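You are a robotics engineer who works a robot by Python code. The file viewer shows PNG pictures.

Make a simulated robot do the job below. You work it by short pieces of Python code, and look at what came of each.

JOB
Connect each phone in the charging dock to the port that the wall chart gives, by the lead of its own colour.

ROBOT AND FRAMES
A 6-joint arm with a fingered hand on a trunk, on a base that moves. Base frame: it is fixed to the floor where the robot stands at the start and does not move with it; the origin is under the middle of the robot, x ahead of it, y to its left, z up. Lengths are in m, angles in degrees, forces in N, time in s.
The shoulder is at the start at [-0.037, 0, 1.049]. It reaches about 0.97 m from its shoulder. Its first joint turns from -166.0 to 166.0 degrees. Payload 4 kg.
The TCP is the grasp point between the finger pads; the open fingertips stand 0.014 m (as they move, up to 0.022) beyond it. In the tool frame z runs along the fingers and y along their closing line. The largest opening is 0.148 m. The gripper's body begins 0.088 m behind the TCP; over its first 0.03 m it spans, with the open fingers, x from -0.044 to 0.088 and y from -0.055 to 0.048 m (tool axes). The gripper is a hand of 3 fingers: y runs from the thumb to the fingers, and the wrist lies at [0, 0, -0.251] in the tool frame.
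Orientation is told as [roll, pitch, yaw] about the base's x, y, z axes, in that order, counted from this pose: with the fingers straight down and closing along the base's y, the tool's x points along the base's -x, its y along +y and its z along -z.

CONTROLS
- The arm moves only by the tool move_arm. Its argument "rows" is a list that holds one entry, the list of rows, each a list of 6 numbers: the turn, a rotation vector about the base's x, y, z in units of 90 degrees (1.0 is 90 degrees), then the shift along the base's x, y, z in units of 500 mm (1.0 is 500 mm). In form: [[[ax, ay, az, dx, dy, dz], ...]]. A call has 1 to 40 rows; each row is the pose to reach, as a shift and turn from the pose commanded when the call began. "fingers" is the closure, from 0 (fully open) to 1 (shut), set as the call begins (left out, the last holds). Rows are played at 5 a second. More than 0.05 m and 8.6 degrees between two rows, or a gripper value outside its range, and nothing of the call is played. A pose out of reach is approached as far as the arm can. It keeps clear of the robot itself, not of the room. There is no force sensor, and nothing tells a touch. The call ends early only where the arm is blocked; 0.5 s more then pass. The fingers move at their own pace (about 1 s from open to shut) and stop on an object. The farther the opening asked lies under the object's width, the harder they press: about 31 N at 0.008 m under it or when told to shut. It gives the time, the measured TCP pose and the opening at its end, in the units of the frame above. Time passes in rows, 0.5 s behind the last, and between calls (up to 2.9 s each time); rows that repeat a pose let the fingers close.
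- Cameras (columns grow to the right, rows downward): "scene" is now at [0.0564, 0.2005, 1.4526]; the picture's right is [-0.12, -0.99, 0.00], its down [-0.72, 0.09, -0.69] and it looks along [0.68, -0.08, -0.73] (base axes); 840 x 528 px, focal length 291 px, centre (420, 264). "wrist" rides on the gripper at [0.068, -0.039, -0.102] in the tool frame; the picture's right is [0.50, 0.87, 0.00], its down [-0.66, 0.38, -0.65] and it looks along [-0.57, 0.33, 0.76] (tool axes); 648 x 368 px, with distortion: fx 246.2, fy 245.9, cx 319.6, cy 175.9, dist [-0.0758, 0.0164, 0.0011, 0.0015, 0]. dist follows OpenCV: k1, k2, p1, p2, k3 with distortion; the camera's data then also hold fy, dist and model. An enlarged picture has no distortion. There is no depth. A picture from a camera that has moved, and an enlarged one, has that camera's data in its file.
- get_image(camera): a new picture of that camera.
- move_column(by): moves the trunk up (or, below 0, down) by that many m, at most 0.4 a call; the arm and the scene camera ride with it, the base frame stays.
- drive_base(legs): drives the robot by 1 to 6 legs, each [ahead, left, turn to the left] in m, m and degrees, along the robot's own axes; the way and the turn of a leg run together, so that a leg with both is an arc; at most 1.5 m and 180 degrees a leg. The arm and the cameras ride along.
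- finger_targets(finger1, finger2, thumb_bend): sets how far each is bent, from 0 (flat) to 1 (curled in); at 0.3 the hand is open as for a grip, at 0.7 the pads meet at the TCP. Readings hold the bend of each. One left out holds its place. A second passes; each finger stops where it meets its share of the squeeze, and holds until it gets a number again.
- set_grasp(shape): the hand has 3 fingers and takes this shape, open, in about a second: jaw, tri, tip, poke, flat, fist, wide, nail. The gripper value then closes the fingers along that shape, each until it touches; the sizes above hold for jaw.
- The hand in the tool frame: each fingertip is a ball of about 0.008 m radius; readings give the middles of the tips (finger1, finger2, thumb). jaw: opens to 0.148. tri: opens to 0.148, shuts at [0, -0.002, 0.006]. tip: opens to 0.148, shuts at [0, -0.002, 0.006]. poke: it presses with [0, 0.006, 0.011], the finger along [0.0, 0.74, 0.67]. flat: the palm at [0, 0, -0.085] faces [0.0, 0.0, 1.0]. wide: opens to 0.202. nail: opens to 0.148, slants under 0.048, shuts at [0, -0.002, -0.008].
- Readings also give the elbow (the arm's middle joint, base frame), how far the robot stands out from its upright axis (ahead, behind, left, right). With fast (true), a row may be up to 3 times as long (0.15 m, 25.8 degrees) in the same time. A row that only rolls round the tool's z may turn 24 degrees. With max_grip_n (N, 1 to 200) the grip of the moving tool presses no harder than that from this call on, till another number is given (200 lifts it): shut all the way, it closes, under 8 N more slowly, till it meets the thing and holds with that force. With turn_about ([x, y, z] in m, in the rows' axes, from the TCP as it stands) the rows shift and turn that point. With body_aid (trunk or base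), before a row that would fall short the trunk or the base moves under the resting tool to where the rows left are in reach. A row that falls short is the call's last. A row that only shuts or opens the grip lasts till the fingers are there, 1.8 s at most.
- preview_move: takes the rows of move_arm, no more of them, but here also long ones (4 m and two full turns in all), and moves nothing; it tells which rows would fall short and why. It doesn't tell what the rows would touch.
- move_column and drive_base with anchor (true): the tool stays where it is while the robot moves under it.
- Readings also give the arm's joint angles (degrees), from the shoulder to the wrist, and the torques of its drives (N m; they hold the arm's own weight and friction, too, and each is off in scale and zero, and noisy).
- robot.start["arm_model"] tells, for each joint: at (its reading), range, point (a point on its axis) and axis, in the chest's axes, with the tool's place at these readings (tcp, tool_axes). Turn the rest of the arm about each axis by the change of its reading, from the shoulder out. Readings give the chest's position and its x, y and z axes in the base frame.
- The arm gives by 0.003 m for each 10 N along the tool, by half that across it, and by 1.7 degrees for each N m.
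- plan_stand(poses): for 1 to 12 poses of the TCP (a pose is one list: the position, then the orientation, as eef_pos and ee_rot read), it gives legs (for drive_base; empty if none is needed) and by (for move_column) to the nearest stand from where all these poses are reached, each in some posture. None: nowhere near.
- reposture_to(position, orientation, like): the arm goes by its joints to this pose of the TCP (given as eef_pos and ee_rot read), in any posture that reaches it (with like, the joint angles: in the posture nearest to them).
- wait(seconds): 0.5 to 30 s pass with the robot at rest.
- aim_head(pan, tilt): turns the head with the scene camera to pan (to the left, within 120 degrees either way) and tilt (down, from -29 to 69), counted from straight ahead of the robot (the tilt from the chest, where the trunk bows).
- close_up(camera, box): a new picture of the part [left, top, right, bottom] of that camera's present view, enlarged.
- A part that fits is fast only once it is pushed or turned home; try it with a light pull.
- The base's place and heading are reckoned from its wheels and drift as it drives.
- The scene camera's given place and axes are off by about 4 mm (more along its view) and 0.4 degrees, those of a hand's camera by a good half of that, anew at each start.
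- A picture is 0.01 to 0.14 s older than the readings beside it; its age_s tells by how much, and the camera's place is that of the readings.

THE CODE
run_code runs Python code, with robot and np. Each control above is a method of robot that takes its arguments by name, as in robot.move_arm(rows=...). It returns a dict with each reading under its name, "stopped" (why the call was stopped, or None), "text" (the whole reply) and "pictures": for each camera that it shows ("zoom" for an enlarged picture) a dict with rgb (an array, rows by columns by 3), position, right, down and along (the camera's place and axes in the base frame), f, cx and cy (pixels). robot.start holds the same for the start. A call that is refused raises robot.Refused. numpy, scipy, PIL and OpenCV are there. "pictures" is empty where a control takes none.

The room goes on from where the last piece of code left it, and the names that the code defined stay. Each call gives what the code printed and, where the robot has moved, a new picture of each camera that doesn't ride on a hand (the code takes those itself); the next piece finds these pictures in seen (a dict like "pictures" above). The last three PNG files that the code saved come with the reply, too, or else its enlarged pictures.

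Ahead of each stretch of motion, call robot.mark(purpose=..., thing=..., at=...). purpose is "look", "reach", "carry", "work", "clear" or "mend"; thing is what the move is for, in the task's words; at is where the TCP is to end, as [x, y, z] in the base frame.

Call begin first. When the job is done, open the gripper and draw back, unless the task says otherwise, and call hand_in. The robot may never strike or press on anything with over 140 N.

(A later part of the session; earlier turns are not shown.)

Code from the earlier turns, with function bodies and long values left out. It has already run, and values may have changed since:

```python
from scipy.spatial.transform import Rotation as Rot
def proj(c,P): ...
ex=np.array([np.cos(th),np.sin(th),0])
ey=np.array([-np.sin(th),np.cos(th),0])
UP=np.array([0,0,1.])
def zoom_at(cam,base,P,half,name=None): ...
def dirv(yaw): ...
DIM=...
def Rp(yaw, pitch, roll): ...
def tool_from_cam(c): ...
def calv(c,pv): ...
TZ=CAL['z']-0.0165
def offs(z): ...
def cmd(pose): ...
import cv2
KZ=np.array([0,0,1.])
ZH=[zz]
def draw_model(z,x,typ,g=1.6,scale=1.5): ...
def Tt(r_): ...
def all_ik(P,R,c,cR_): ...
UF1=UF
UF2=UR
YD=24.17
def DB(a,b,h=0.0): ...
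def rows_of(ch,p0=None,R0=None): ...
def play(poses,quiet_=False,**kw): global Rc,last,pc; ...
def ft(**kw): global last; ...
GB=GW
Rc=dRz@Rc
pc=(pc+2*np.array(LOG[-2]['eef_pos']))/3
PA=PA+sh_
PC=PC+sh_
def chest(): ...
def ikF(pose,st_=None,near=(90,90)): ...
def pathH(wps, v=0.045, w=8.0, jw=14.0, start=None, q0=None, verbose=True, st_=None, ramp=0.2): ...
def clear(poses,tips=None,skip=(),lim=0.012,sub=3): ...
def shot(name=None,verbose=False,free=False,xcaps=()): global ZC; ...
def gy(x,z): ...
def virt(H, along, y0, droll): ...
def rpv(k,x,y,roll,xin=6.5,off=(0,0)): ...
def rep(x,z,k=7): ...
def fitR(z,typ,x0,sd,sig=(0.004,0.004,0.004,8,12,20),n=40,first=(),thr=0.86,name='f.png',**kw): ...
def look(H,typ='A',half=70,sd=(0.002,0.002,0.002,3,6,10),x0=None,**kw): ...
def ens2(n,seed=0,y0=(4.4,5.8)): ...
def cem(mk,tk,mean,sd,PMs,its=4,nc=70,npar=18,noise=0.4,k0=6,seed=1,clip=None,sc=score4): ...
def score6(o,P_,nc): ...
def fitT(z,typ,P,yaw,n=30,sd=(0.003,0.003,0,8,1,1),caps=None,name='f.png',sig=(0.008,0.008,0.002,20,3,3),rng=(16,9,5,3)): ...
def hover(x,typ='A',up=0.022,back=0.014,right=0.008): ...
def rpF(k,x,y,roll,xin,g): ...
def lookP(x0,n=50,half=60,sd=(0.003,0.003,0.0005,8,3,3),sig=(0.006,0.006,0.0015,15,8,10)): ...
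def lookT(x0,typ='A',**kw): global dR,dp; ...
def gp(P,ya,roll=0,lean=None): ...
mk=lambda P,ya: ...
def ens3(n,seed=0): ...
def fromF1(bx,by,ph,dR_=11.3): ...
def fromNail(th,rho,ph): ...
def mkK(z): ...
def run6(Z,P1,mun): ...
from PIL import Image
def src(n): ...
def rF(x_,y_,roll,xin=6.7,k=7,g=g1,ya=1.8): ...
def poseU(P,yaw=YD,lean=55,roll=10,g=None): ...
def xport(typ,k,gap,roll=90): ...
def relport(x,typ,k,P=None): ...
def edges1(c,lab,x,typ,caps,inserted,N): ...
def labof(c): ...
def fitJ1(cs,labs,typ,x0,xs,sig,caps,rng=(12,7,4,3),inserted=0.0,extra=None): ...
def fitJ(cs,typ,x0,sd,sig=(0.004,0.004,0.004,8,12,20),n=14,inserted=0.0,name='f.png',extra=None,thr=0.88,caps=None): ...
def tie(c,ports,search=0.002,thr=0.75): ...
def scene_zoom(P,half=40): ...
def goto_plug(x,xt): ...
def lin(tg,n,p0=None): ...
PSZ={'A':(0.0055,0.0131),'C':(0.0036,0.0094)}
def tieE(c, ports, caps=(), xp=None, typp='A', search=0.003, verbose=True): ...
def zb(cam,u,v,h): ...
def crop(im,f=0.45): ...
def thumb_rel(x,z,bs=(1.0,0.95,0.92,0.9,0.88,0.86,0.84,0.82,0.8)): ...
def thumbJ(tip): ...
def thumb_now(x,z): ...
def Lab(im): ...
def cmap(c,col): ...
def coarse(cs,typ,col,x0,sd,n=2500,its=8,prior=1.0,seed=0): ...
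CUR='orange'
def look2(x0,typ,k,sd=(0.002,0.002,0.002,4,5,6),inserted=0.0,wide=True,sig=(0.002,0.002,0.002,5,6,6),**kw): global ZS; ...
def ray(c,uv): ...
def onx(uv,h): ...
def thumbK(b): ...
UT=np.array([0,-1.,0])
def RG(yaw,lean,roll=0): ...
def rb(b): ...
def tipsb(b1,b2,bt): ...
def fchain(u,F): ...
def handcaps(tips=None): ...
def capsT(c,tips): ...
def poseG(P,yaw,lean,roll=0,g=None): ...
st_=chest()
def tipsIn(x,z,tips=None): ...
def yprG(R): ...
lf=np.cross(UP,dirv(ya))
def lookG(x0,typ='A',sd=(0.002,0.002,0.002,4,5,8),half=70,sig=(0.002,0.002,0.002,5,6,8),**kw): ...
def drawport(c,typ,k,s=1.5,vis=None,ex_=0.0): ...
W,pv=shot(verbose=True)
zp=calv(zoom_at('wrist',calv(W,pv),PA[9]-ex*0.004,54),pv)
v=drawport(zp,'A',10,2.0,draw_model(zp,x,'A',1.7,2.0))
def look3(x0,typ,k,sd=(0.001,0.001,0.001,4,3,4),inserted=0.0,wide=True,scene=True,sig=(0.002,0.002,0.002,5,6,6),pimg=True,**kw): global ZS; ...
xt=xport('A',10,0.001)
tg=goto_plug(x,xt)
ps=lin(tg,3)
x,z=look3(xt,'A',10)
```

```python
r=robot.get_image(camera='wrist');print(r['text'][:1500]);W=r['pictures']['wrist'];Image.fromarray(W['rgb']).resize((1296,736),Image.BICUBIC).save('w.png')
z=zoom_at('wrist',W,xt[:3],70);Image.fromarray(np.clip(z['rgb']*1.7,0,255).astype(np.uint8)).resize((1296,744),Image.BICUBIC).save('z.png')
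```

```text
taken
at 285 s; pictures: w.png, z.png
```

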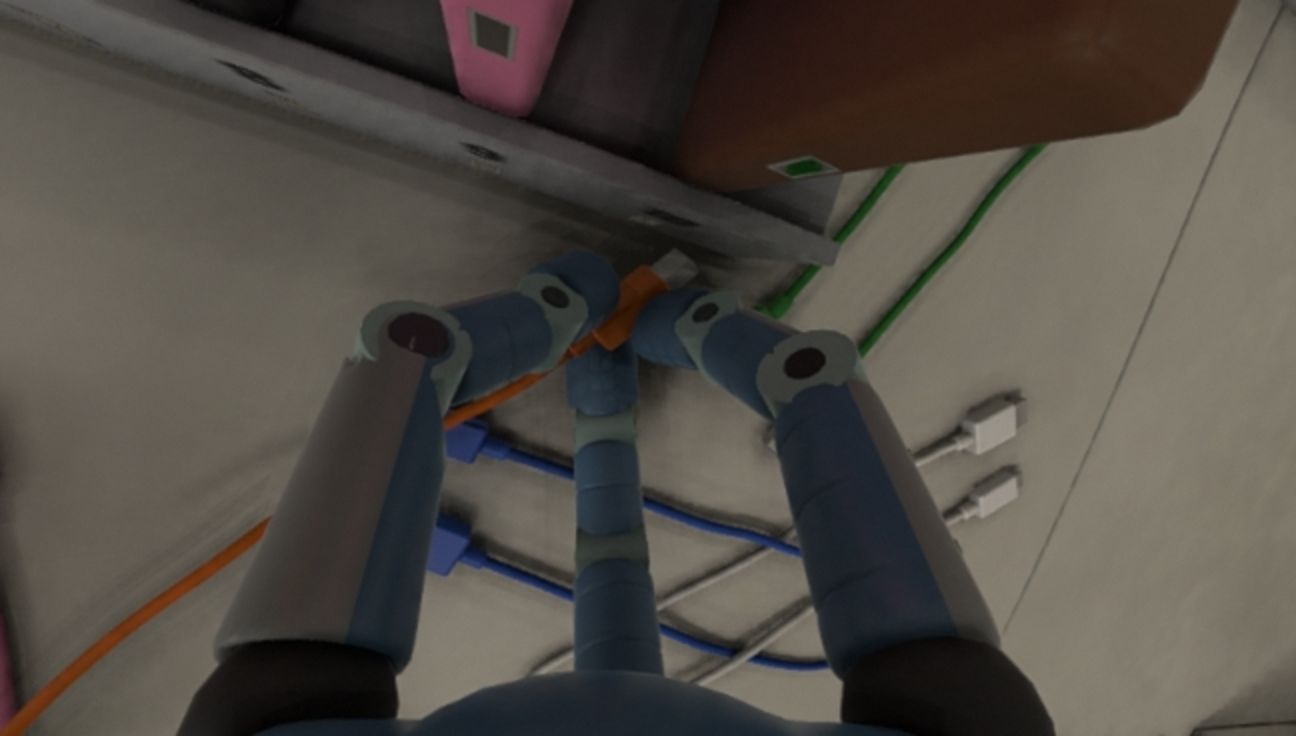

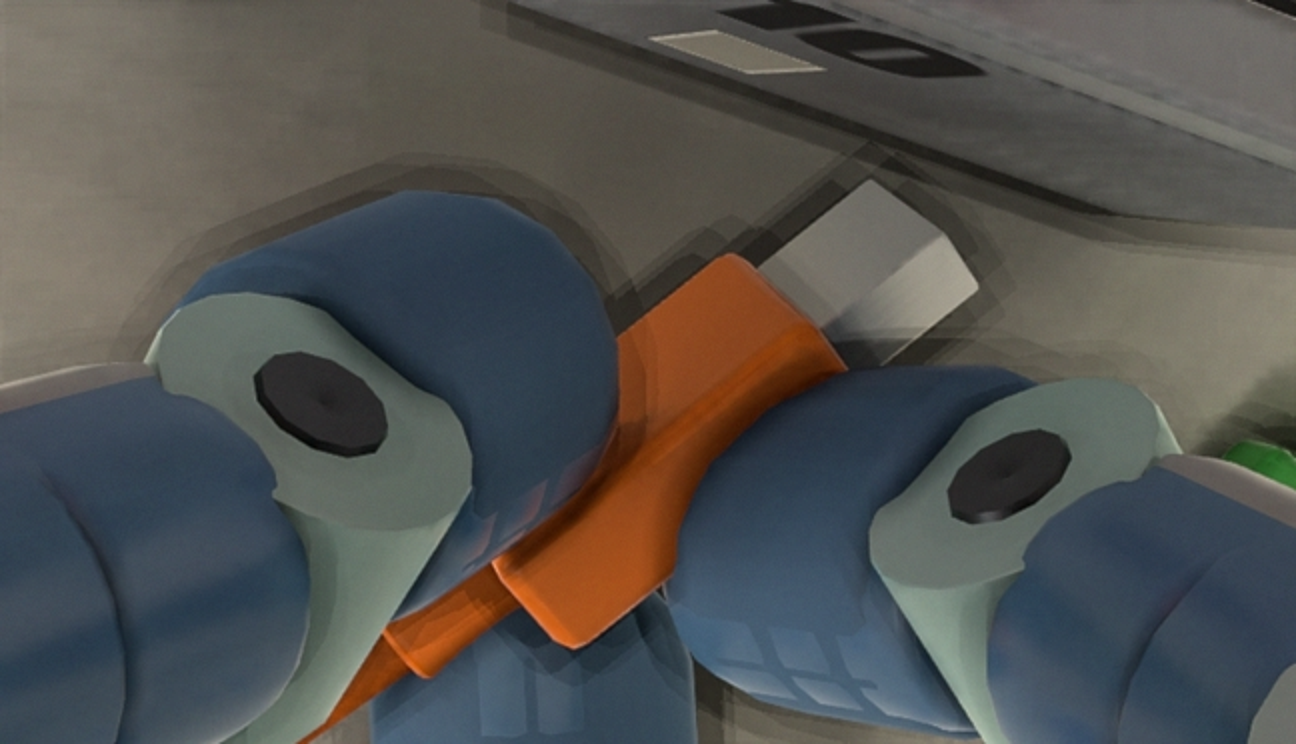

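```python
robot.mark(purpose='mend',thing='orange lead, dock plug',at=pc.tolist())
ft(finger1=0.705,finger2=0.705,thumb_bend=0.662)
x,z=look3(xt,'A',10,sd=(0.002,0.002,0.002,10,5,10),scene=False)
```

```text
t 286.1 bend [0.67, 0.71, 0.65] tips [[8.9, 8.0, 8.4], [-3.3, 5.8, 5.0], [-0.8, -17.6, 5.4]] 
fitJ A [ 696.62 -261.36   13.02] [-20.6   2.6 100.7] inl ['54/125'] sd [0.05 0.1  0.42] [0.4 0.6 1.2]
  plug frame: L [-5.5  8.4  6.9] R [ 7.  11.1  5.9] heights L,R [19.7 23.2] hand [106.1  -1.7 -31.2]
  tip rel port: ahead -1.89 left -9.41 up -2.57 | yaw -20.6 pitch 2.6 roll 100.7
  tips (along,left,up) F1,F2,T [[7.0, -7.9, 9.8], [-5.5, -8.3, 6.9], [-7.9, 15.1, 7.4]] heights [23.2 19.7 20. ] hand [-9.  31.2 -1.5]
at 286 s; pictures: scene, w.png, f.png, p.png
```

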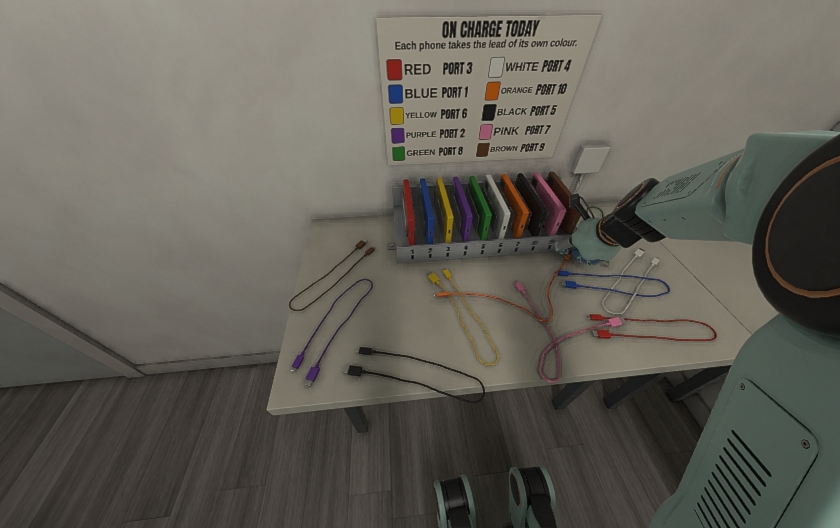

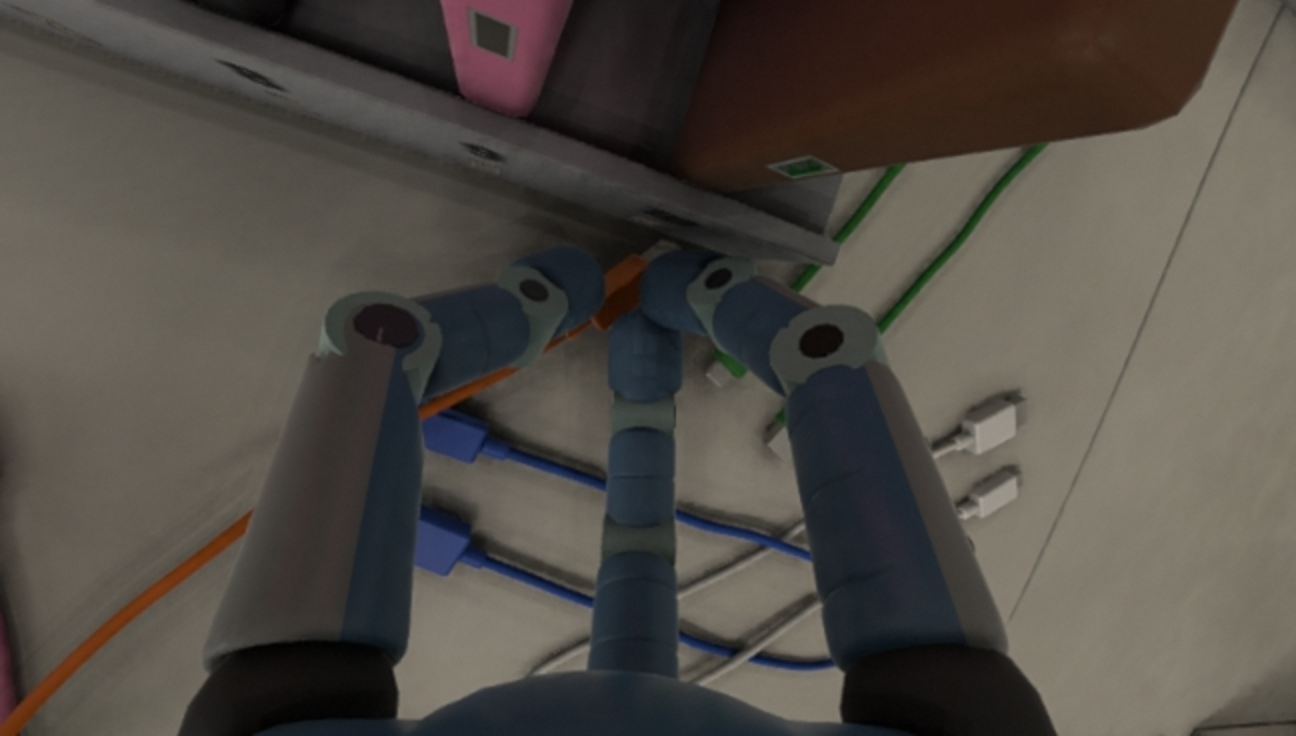

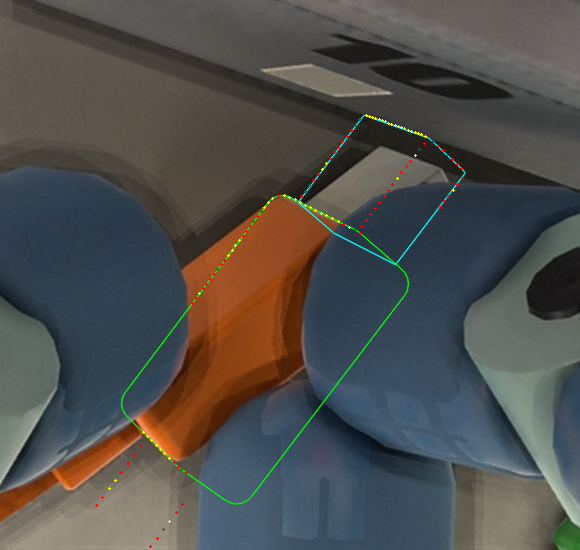

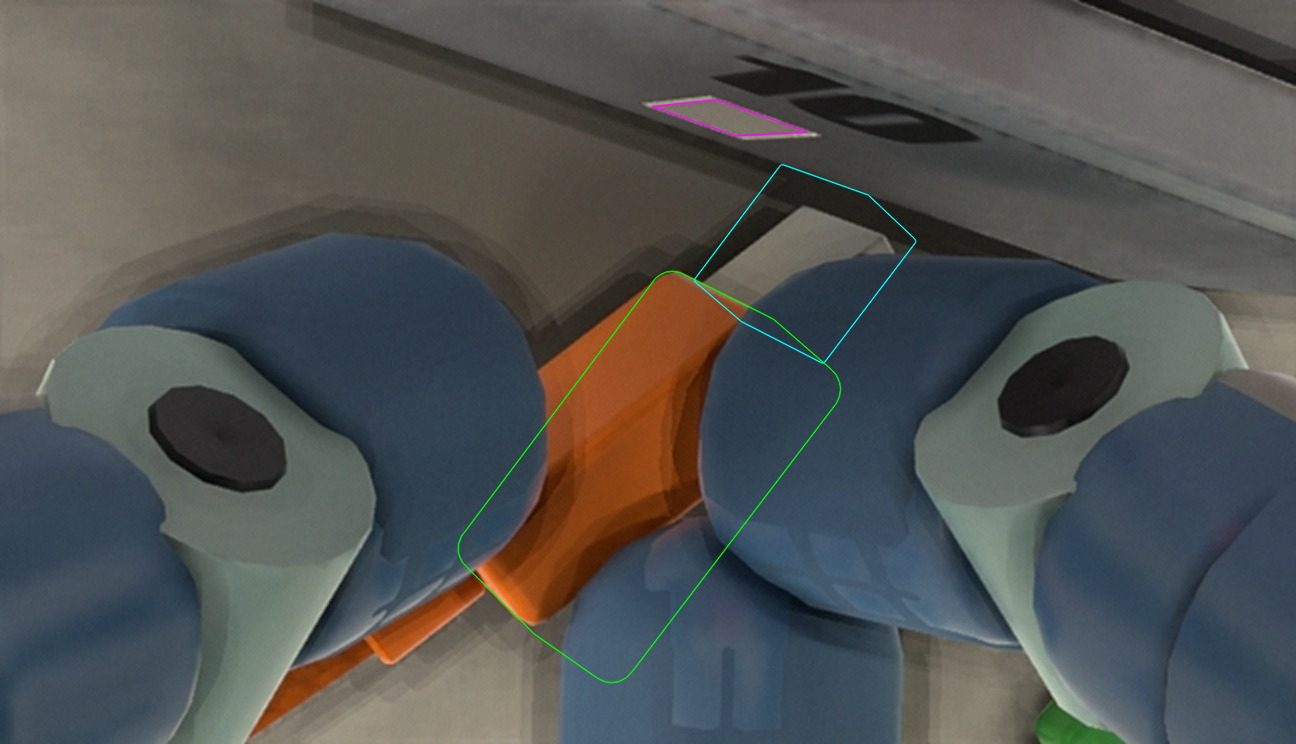

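```python
x0=np.r_[DB(0.697,-0.258,0.0077),YD-38,0,90]
x,z=lookG(x0,sd=(0.004,0.004,0.0002,8,0.5,1),sig=(0.002,0.002,0.0005,5,2,4))
AZ4=39.7
def R4(yaw,lean,roll=0,az=None): return RG(yaw,lean,roll)@Rot.from_euler('z',-(AZ4 if az is None else az),degrees=True).as_matrix()
def ypr4(R): return yprG(R@Rot.from_euler('z',AZ4,degrees=True).as_matrix())
G4=np.array([-0.0064,-0.0003,0.0058])
def pose4(P,yaw,lean,roll=0,g=None):
    R=R4(yaw,lean,roll);return P-R@(G4 if g is None else g),R
def curlK(u,b):
    K=thumbK(b);return np.array([-u*k[1]+KZ*k[2] for k in K])
def tipsb(b1,b2,bt): return np.array([u*rb(b)+KZ*0.0058 if b<=0.7 else curlK(u,b)[3] for u,b in((UF1,b1),(UF2,b2),(UT,bt))])
def chain(u,F):
    if F@u<0.004:
        b=min(np.arange(0.7,1.04,0.005),key=lambda b:np.linalg.norm(curlK(u,b)[3]-F));K=curlK(u,b);K=K+np.outer([0,0.3,0.7,1],F-K[3]);return K[3],K[2],K[1],K[0]
    return fchain(u,F)
def handcaps(tips=None):
    tips=np.array(last['fingertips'] if tips is None else tips);C=[]
    for nm,u,F in(('F1',UF1,tips[0]),('F2',UF2,tips[1]),('T',UT,tips[2])):
        t,d_,p,b=chain(u,F);C+=[(nm+'tip',t,t,0.008),(nm+'d',t*0.6+d_*0.4,d_,0.0098),(nm+'m',d_,p,0.0115),(nm+'p',p,b,0.014)]
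    A=np.array
    return C+[('body',A([0,0,-0.125]),A([0,0,-0.251]),0.052),('cam',A([0.072,-0.042,-0.108]),A([0.075,-0.043,-0.125]),0.024)]
def capsT(c,tips):
    tp,tR=tool_from_cam(c);caps=[];tips=np.array(tips)
    for u,F in((UF1,tips[0]),(UF2,tips[1]),(UT,tips[2])):
        t,d_,p,b=chain(u,F);caps+=[(t,d_,0.0104 if F@u>0.004 else 0.0112),(d_,p,0.012),(p,b,0.014)]
    caps+=[(np.array([0,0,-0.128]),np.array([0,0,-0.251]),0.050)]
    return [(tp+tR@a,tp+tR@b,r) for a,b,r in caps]
xo=x.copy();Pg=xo[:3]-dirv(xo[3])*0.003;Pg[2]=TZ+0.0088
for L in(42,48):
  for nm,ps in(('grasp',pose4(Pg,xo[3],L)),('ins10',pose4(PA[9]-ex*0.0145,YD,L)),('ins5',pose4(PA[4]-ex*0.0145,YD,L)),('ins1',pose4(PA[0]-ex*0.0145,YD,L)),('C10',pose4(PC[9]-ex*0.0145,YD,L)),('C1',pose4(PC[0]-ex*0.0145,YD,L))):
    print(L,nm,[np.round(q).astype(int).tolist() for q in all_ik(ps[0],ps[1],*st_)],end=' ');clear([ps],tipsb(1,0.63,0.7),sub=1)
```

```text
fitJ A [ 697.51 -260.01    8.03] [-37.2  -0.3  99.7] inl ['86/104'] sd [0.06 0.11 0.35] [0.2 0.5 0.5]
  plug frame: L [-3.2 13.4  9.1] R [ 8.6 16.2  4.7] heights L,R [19.7 23.2] hand [106.1  -1.7 -31.2]
  tips (along,left,up) F1,F2,T [[8.6, -7.3, 15.2], [-3.2, -11.2, 11.6], [-12.2, 10.5, 11.9]] heights [23.2 19.7 20. ] hand [-9.  31.2 -1.5]
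42 grasp [[15, 10, 113, -68, 13, 138], [15, 10, 113, 112, -13, -42]] clearance {'table': (np.float64(-0.6), 'F2tip', 0), 'dock': (np.float64(8.4), 'Ttip', 0), 'ph7': (np.float64(5.4), 'cam', 0), 'ph8': (np.float64(-2.9), 'cam', 0)}
42 ins10 [[30, 11, 111, 77, 25, -43], [30, 11, 111, -103, -24, 137]] clearance {'table': (np.float64(7.1), 'F2tip', 0), 'dock': (np.float64(6.5), 'Ttip', 0)}
42 ins5 [[0, 4, 120, 119, 0, -69], [0, 4, 120, -58, 0, 108]] clearance {'table': (np.float64(7.1), 'F2tip', 0), 'dock': (np.float64(6.5), 'Ttip', 0)}
42 ins1 [[-24, 9, 114, 101, -21, -37], [-24, 9, 114, -79, 21, 143]] clearance {'table': (np.float64(7.1), 'F2tip', 0), 'dock': (np.float64(6.5), 'Ttip', 0)}
42 C10 [[30, 6, 105, 58, 29, -22], [30, 6, 105, -122, -29, 158]] clearance {'ph10': (np.float64(7.4), 'Ttip', 0)}
42 C1 [[-25, 4, 108, -56, 25, 119], [-25, 4, 108, 124, -25, -61]] clearance {'ph1': (np.float64(7.5), 'Ttip', 0)}
48 grasp [[14, 10, 117, 73, -16, -3]] clearance {'table': (np.float64(-0.8), 'F2tip', 0), 'dock': (np.float64(8.4), 'Ttip', 0), 'ph7': (np.float64(8.6), 'cam', 0), 'ph8': (np.float64(7.6), 'cam', 0)}
48 ins10 [[31, 11, 115, 99, 27, -65], [31, 11, 115, -81, -27, 115]] clearance {'table': (np.float64(6.9), 'F2tip', 0), 'dock': (np.float64(6.5), 'Ttip', 0)}
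48 ins5 [[0, 4, 125, 2, -10, 48]] clearance {'table': (np.float64(6.9), 'F2tip', 0), 'dock': (np.float64(6.5), 'Ttip', 0)}
48 ins1 [[-25, 9, 118, 76, -23, -11], [-25, 9, 118, -104, 23, 169]] clearance {'table': (np.float64(6.9), 'F2tip', 0), 'dock': (np.float64(6.5), 'Ttip', 0)}
48 C10 [[31, 6, 110, 78, 28, -42], [31, 6, 110, -102, -28, 138]] clearance {'ph10': (np.float64(7.4), 'Ttip', 0)}
48 C1 [[-26, 3, 113, -79, 23, 142], [-26, 3, 113, 101, -23, -38]] clearance {'ph1': (np.float64(7.5), 'Ttip', 0)}
at 286 s; pictures: w.png, f.png
```

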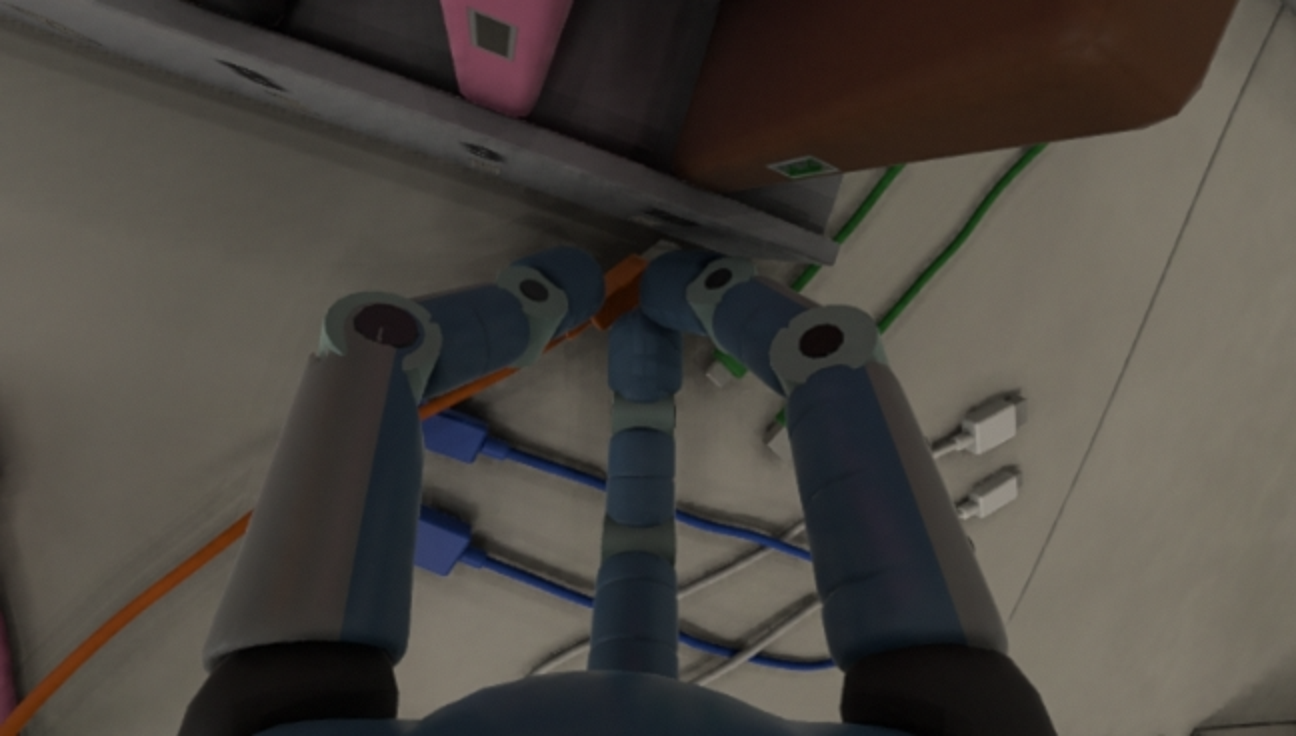

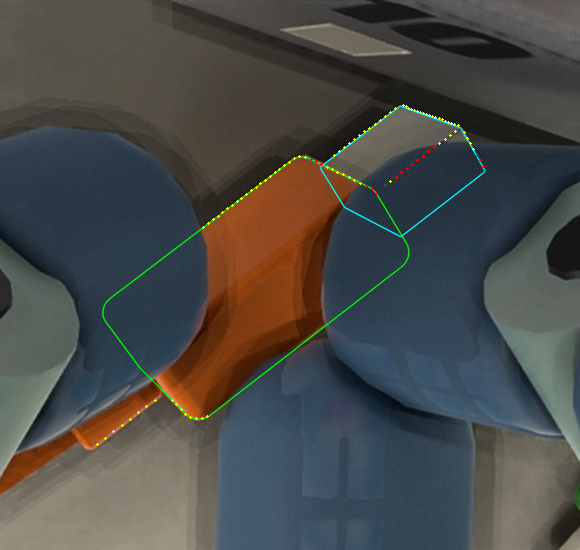

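```python
AZ4=42.5
T4=np.array([0,-0.008,0.0058])
xo=x.copy();xo[5]=90;xo[:3]+=lf*0.001
def grasp4(x,typ='A',st=-0.003,gap=0.002,h=0.0095,lean=48,roll=0,yaw=None):
    # thumb ball beside the left face
    d=dirv(x[3]);l=np.cross(UP,d);P=x[:3]+d*st+l*(DIM[typ]['T']/2+0.008+gap);P[2]=TZ+h
    return pose4(P,x[3] if yaw is None else yaw,lean,roll,g=T4)
g=grasp4(xo);hv=cmd((g[0]+UP*0.022-dirv(xo[3])*0.008,g[1]))
up1=(pc+UP*0.009,Rc);ps=lin(up1,1)+lin(hv,5,up1);clear(ps);print([np.round(q) for q in all_ik(hv[0],hv[1],*chest())])
ps=pathH([pc+Rc@GB+UP*0.011,(hv[0],hv[1],ikF(hv,near=(-90,160)))]);clear(ps)
print(robot.preview_move(rows=[rows_of(ps)])['text'][:600])
```

```text
clearance {'dock': (np.float64(4.2), 'F1d', 5), 'ph10': (np.float64(8.1), 'F1m', 5), 'ph7': (np.float64(11.9), 'cam', 5)}
[array([ 13.,   6., 117.,  85., -16., -18.]), array([ 13.,   6., 117., -95.,  16., 162.])]
rows 11 way [[26, 10, 107, 33, 23, 48], [13, 6, 117, -95, 16, 162]] J2min 6 J3max 117
clearance {'dock': (np.float64(4.2), 'F1d', 10), 'ph9': (np.float64(11.5), 'cam', 3), 'ph8': (np.float64(1.3), 'cam', 6), 'ph10': (np.float64(8.1), 'F1m', 10), 'ph7': (np.float64(8.7), 'cam', 8)}
every row is in reach
fingertips at the last pose, as now bent (base frame): [[0.746, 0.058, 0.843], [0.736, 0.05, 0.837], [0.733, 0.071, 0.827]]
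at 286 s; pictures: scene
```

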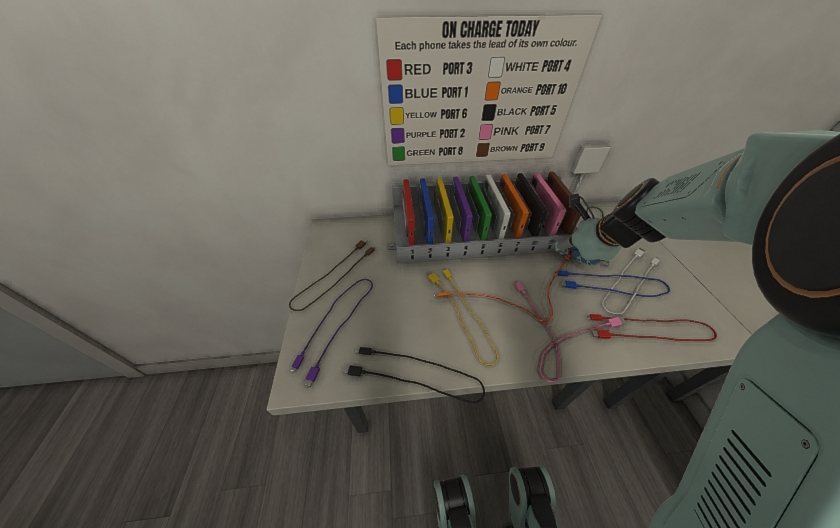

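```python
g=grasp4(xo,yaw=xo[3]+7);hv=cmd((g[0]+UP*0.02-dirv(xo[3])*0.012,g[1]))
ps=pathH([pc+Rc@GB+UP*0.011-ex*0.002,(hv[0],hv[1],ikF(hv,near=(90,-20)))]);res=clear(ps)
if min([v[0] for v in res.values()]+[1])>0.004:
    robot.mark(purpose='mend',thing='orange lead, dock plug',at=hv[0].tolist())
    play(ps,max_grip_n=14)
    ft(finger1=1.0,finger2=0.615,thumb_bend=0.63)
    ft(thumb_bend=0.70)
    x,z=lookG(xo,sd=(0.002,0.002,0.0002,5,0.5,1),sig=(0.002,0.002,0.0005,5,2,4))
```

```text
rows 6 way [[26, 10, 107, 33, 23, 48], [16, 5, 120, 62, -10, -1]] J2min 5 J3max 120
clearance {'dock': (np.float64(5.6), 'F1m', 0), 'ph10': (np.float64(10.9), 'F1m', 5)}
t 288.1 tips [[10.2, 5.2, 7.1], [-3.1, 7.0, 4.9], [-0.3, -16.1, 5.7]] q [16, 5, 120, 62, -10, -2] tq [2.14, -14.94, -6.96, -0.07, -0.32, 0.15] err [ 0.9  0.9 -0.7]
t 289.4 bend [0.82, 0.63, 0.63] tips [[-13.3, -7.2, -8.9], [-18.5, 10.3, 5.0], [-0.6, -20.8, 6.2]] 
t 290.7 bend [0.88, 0.61, 0.7] tips [[-18.7, -11.0, -20.9], [-21.4, 12.2, 5.6], [0.0, -8.2, 5.7]] 
fitJ A [ 698.02 -258.09    7.69] [-37.8  -0.3  89.4] inl ['56/74'] sd [0.32 0.42 0.46] [0.6 0.5 0.6]
  plug frame: L [-13.1  19.2  15.8] R [-44.3  26.8   1. ] heights L,R [27.2 34.8] hand [137.9 -36.8 -33.1]
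  tips (along,left,up) F1,F2,T [[-44.3, -0.7, 26.8], [-13.1, -15.6, 19.4], [-15.7, 13.8, 20.8]] heights [34.8 27.2 28.5] hand [  1.5  39.1 -30.1]
at 291 s; pictures: scene, w.png, f.png
```

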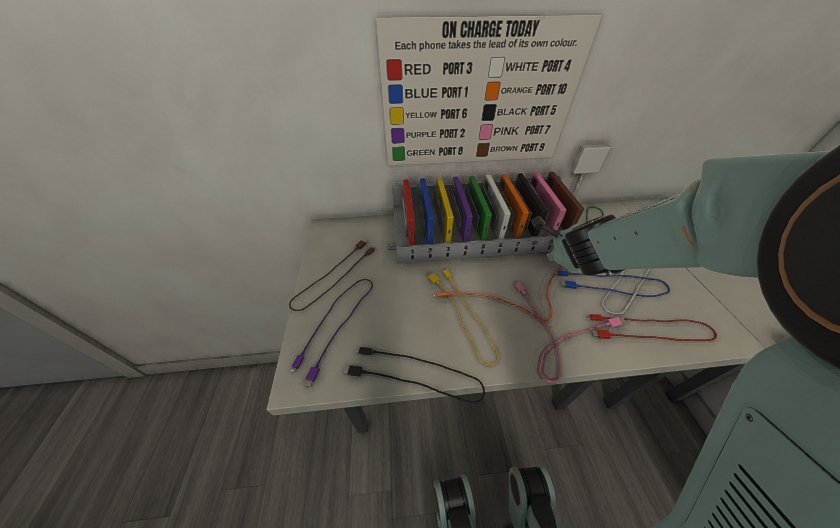

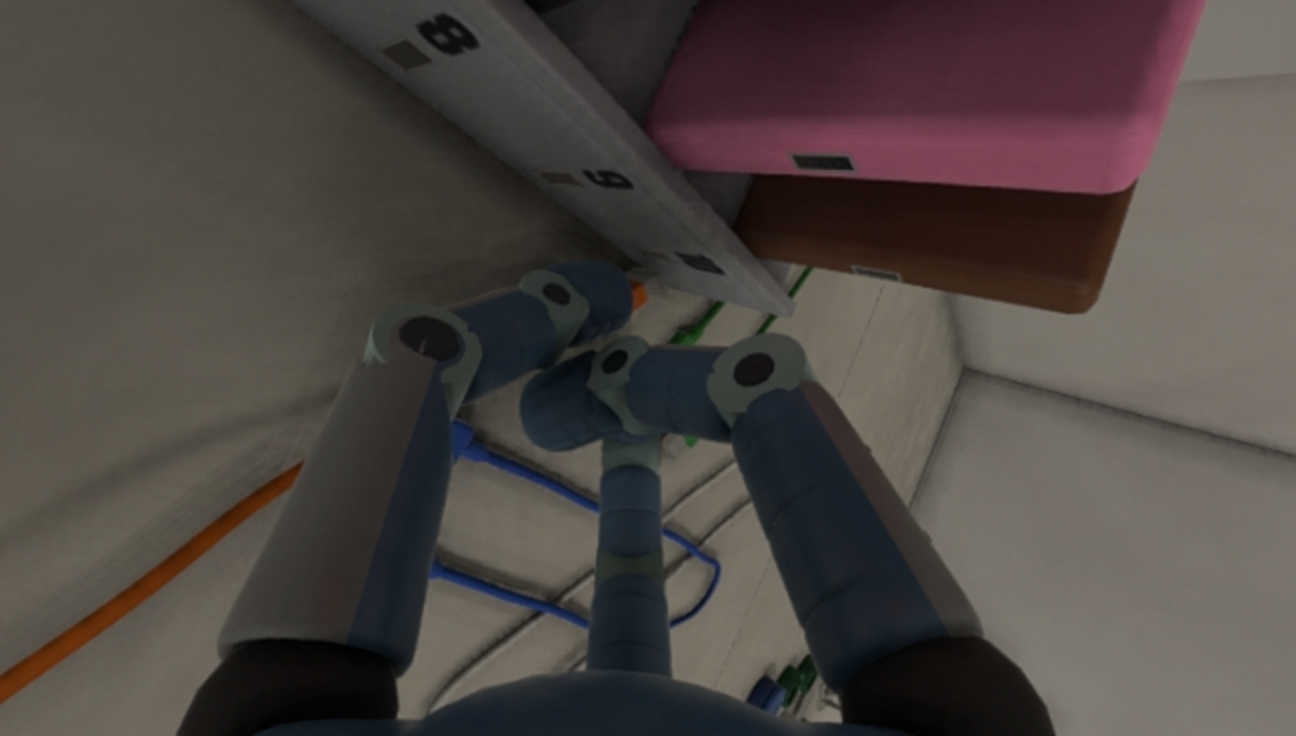

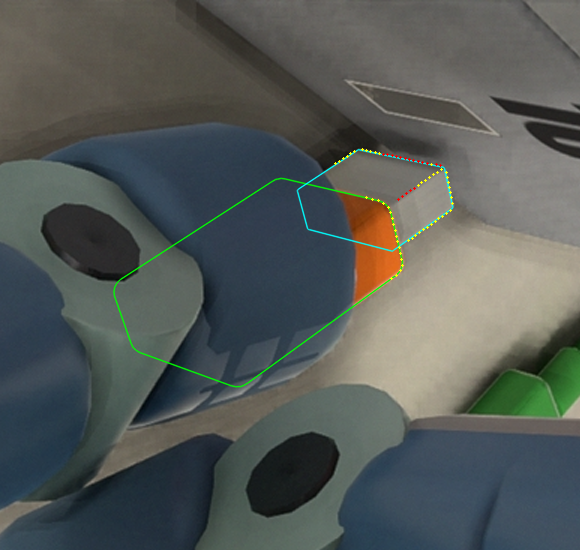

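```python
W,pv=shot();Wc=calv(W,pv);tp,tR=tool_from_cam(Wc)
print([np.round(proj(Wc,tp+tR@np.array(t))*2) for t in last['fingertips']],np.round(proj(Wc,tp+tR@curlK(UF1,1.0)[3])*2),np.round(proj(Wc,tp+tR@curlK(UF1,0.94)[3])*2))
```

```text
[array([551., 420.]), array([631., 384.]), array([603., 304.])] [516. 492.] [537. 461.]
at 291 s; pictures: 1753_zoom.png, 1754_zoom.png, 1755_zoom.png
```

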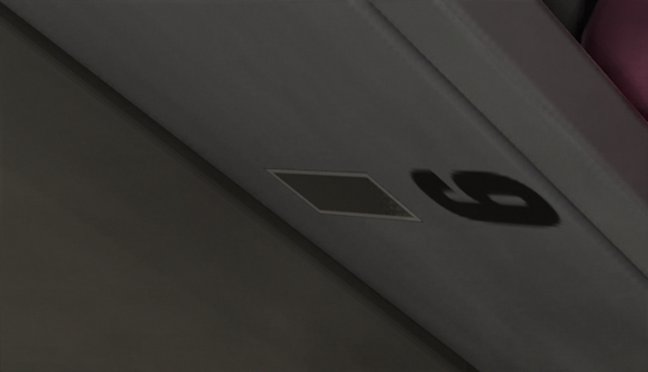

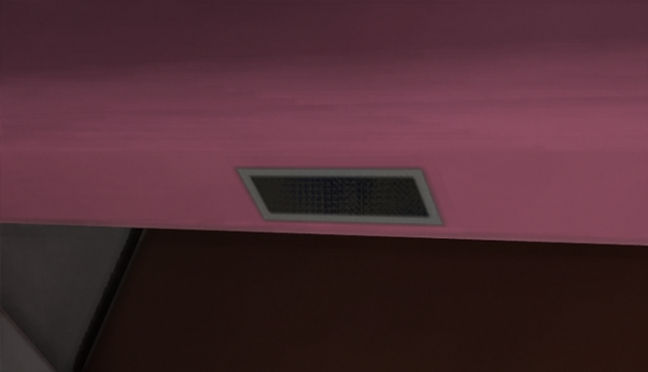

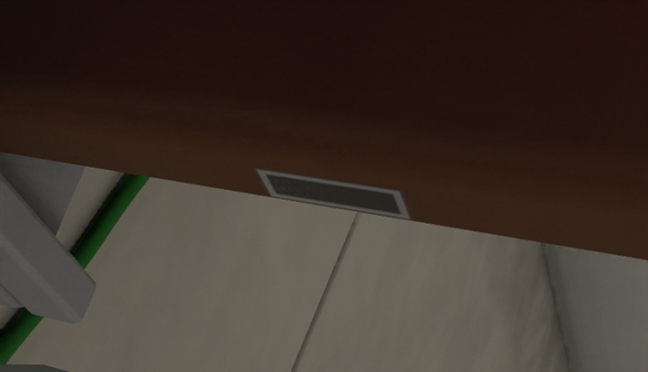

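```python
def tips4(x,z,tips=None):
    tp,tR=tool_from_cam(z);Rl=Rp(x[3],x[4],0);tips=np.array(last['fingertips'] if tips is None else tips)
    T=[tp+tR@t for t in tips];print('  tips (along,left,up) F1,F2,T',[np.round(Rl.T@(t-x[:3])*1e3,1).tolist() for t in T],'heights',np.round([(t[2]-TZ)*1e3 for t in T],1),'hand4',np.round(ypr4(tR)-[YD,0,0],1))
tipsIn=tips4
dp,dR=offs(z);xo=x.copy();xo[5]=90
robot.mark(purpose='mend',thing='orange lead, dock plug',at=pc.tolist())
ft(finger1=1.0)
g=cmd(grasp4(xo,yaw=xo[3]+7,gap=0.0018,st=-0.004,h=0.0097));via=(g[0]+UP*0.011-dirv(xo[3])*0.002,g[1])
ps=lin(via,2)+lin(g,3,via);clear(ps)
robot.mark(purpose='reach',thing='orange lead, dock plug',at=g[0].tolist())
play(ps)
x,z=lookG(xo,sd=(0.001,0.001,0.0002,3,0.5,1),sig=(0.002,0.002,0.0005,5,2,4))
```

```text
t 292.0 bend [0.95, 0.61, 0.72] tips [[-19.0, -11.0, -34.9], [-21.4, 12.2, 5.6], [0.0, -1.0, -1.3]] 
clearance {'table': (np.float64(1.7), 'F2tip', 4)}
t 293.5 tips [[-18.0, -12.0, -45.1], [-21.2, 12.9, 5.6], [-0.2, 0.3, -2.8]] q [16, 9, 118, 55, -11, 6] tq [1.53, -15.15, -5.37, -0.02, -0.34, 0.2] err [-0.3  1.3 -0. ]
fitJ A [ 696.48 -260.81    7.72] [-40.2  -1.1  91. ] inl ['45/49'] sd [0.53 0.51 0.47] [1.1 1.5 1.2]
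  plug frame: L [-1.8  1.4 13.3] R [-52.2  23.4   0.1] heights L,R [ 8.9 32.2] hand [137.  -36.8 -33.1]
  tips (along,left,up) F1,F2,T [[-52.2, -0.5, 23.4], [-1.8, -13.3, 1.2], [-7.3, 9.6, 11.8]] heights [32.2  8.9 19.7] hand4 [-31.   47.9  -0.1]
at 293 s; pictures: scene, w.png, f.png
```

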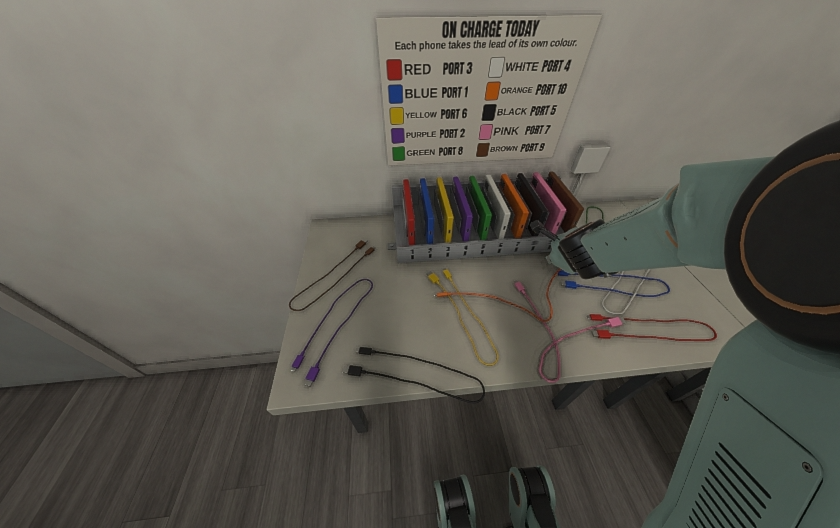

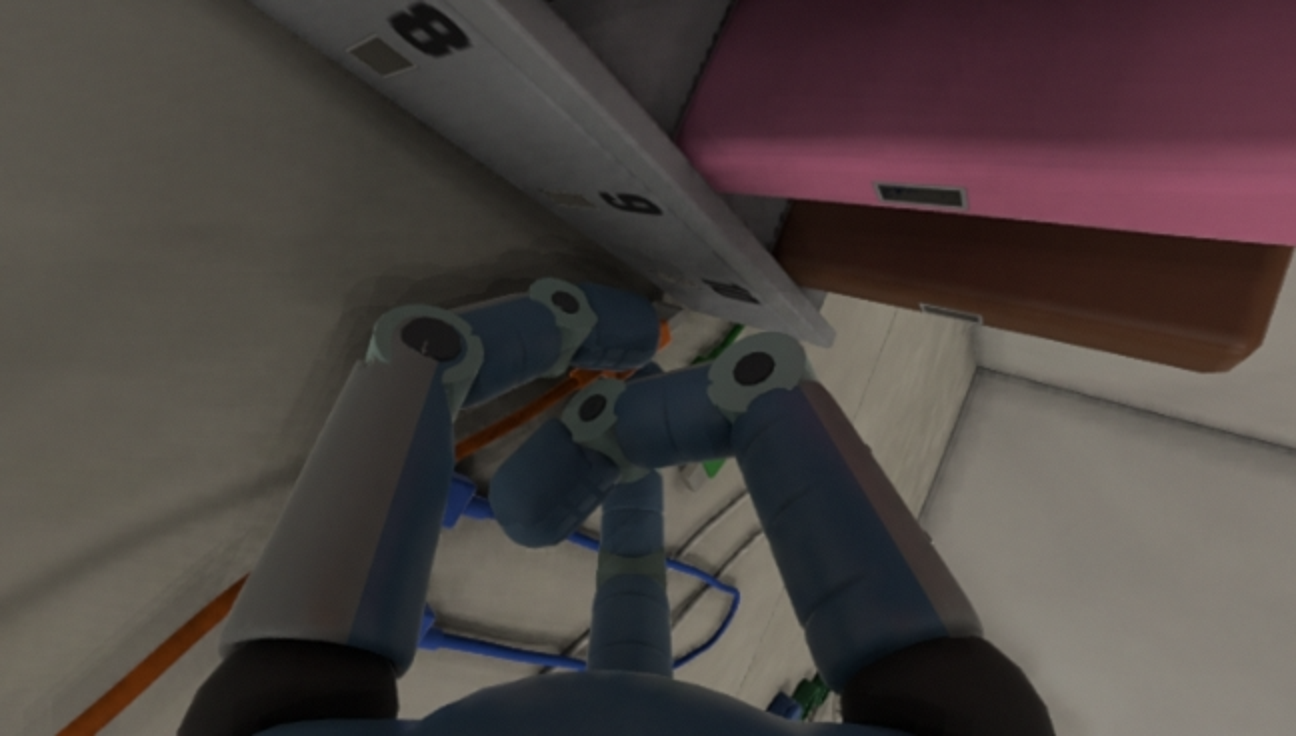

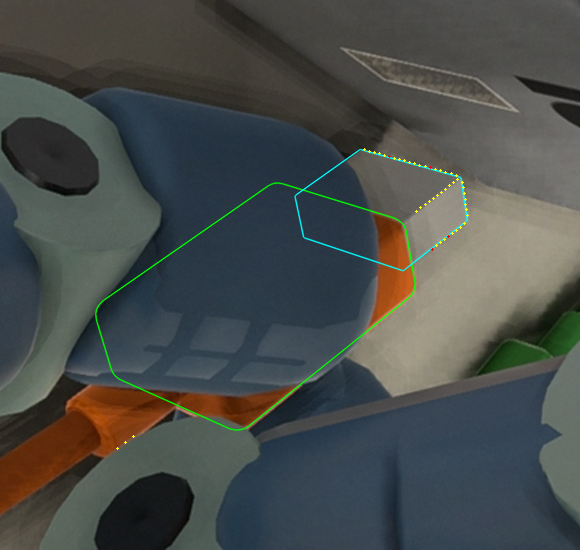

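```python
robot.mark(purpose='mend',thing='orange lead, dock plug',at=pc.tolist())
ft(thumb_bend=0.683)
x,z=lookG(x,sd=(0.001,0.001,0.0002,3,0.5,1),sig=(0.002,0.002,0.0005,5,2,4))
```

```text
t 294.8 bend [1.0, 0.61, 0.69] tips [[-18.0, -12.0, -45.1], [-20.2, 12.2, 5.7], [0.0, -4.4, -2.1]] 
fitJ A [ 696.74 -260.57    7.55] [-39.2  -0.3  89.5] inl ['116/123'] sd [0.21 0.34 0.32] [0.3 0.3 0.5]
  plug frame: L [-2.6  1.7 12.4] R [-52.5  24.6   0.1] heights L,R [ 9.3 32.4] hand [137.  -36.9 -33. ]
  tips (along,left,up) F1,F2,T [[-52.5, 0.1, 24.6], [-2.6, -12.4, 1.8], [-9.5, 12.8, 9.6]] heights [32.4  9.3 17.2] hand4 [-31.   47.9  -0.1]
at 295 s; pictures: scene, w.png, f.png
```

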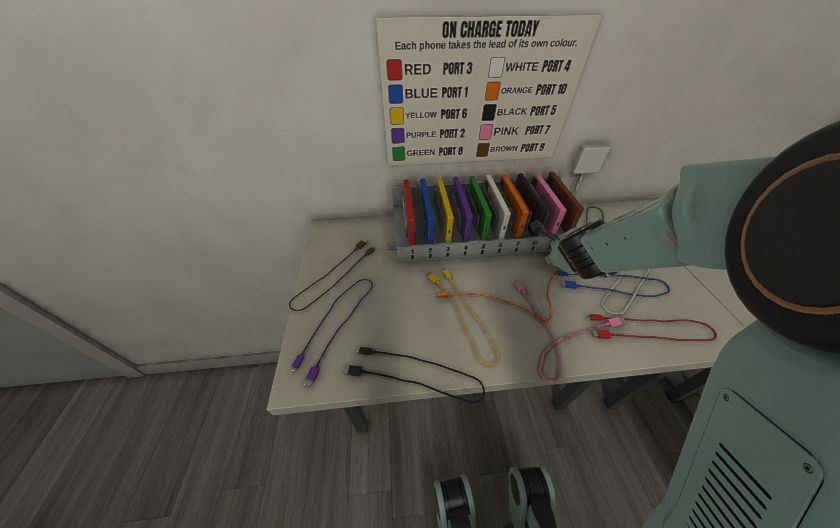

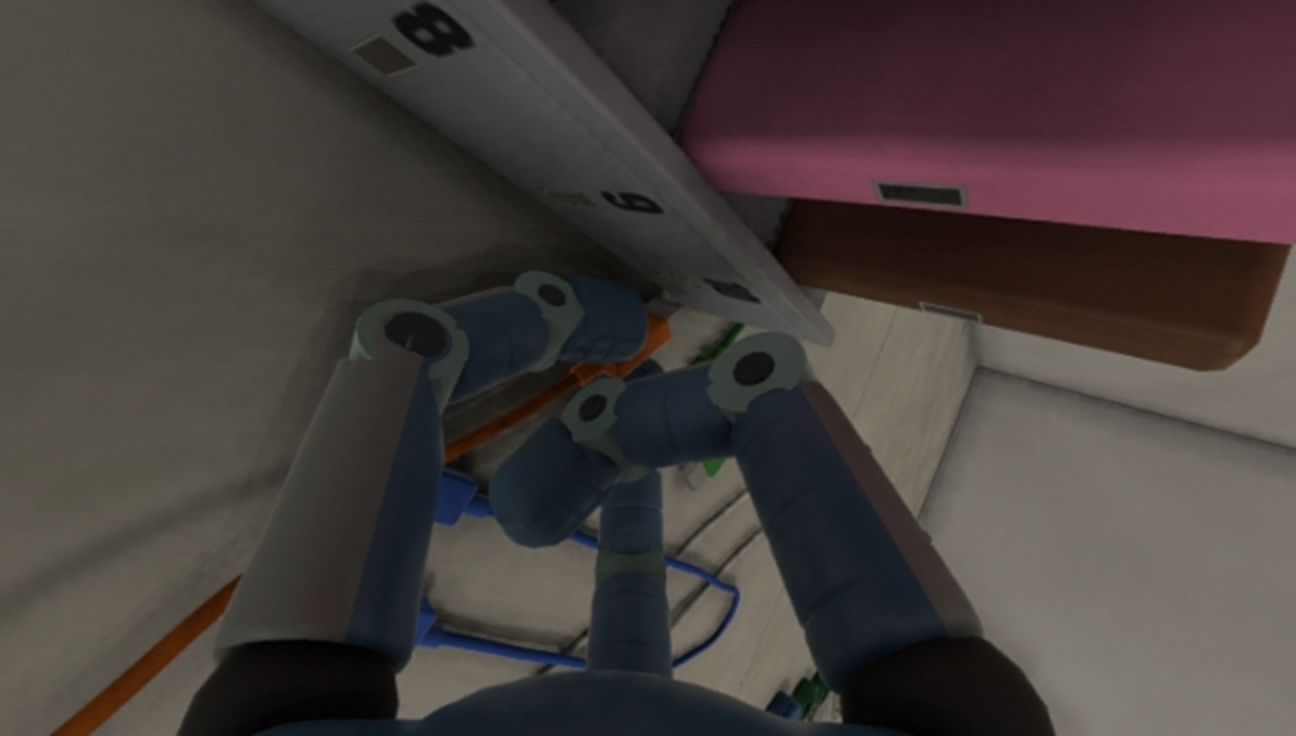

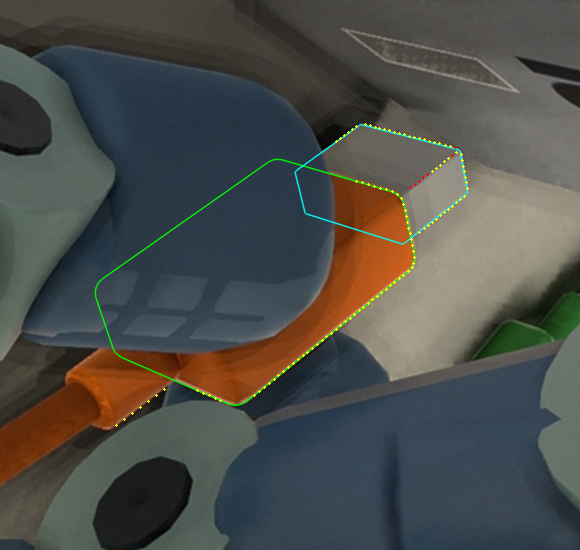

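```python
robot.mark(purpose='reach',thing='orange lead, dock plug',at=pc.tolist())
ft(finger1=0.88,thumb_bend=0.69)
x,z=lookG(x,sd=(0.001,0.001,0.0002,3,0.5,1),sig=(0.002,0.002,0.0005,5,2,4))
```

```text
t 296.1 bend [0.9, 0.62, 0.7] tips [[-14.7, -8.3, -27.7], [-18.9, 11.1, 5.8], [0.2, -1.5, -1.7]] 
fitJ A [ 696.45 -260.84    7.54] [-36.6  -0.4  91.3] inl ['49/57'] sd [0.35 0.61 0.47] [1.3 0.7 0.9]
  plug frame: L [-2.6  1.6  9.9] R [-35.7  16.   -4.4] heights L,R [ 8.9 23.9] hand [137.  -36.8 -33. ]
  tips (along,left,up) F1,F2,T [[-35.7, 4.0, 16.1], [-2.6, -10.0, 1.3], [-6.6, 12.0, 10.4]] heights [23.9  8.9 18. ] hand4 [-31.   47.8  -0.1]
at 296 s; pictures: scene, w.png, f.png
```

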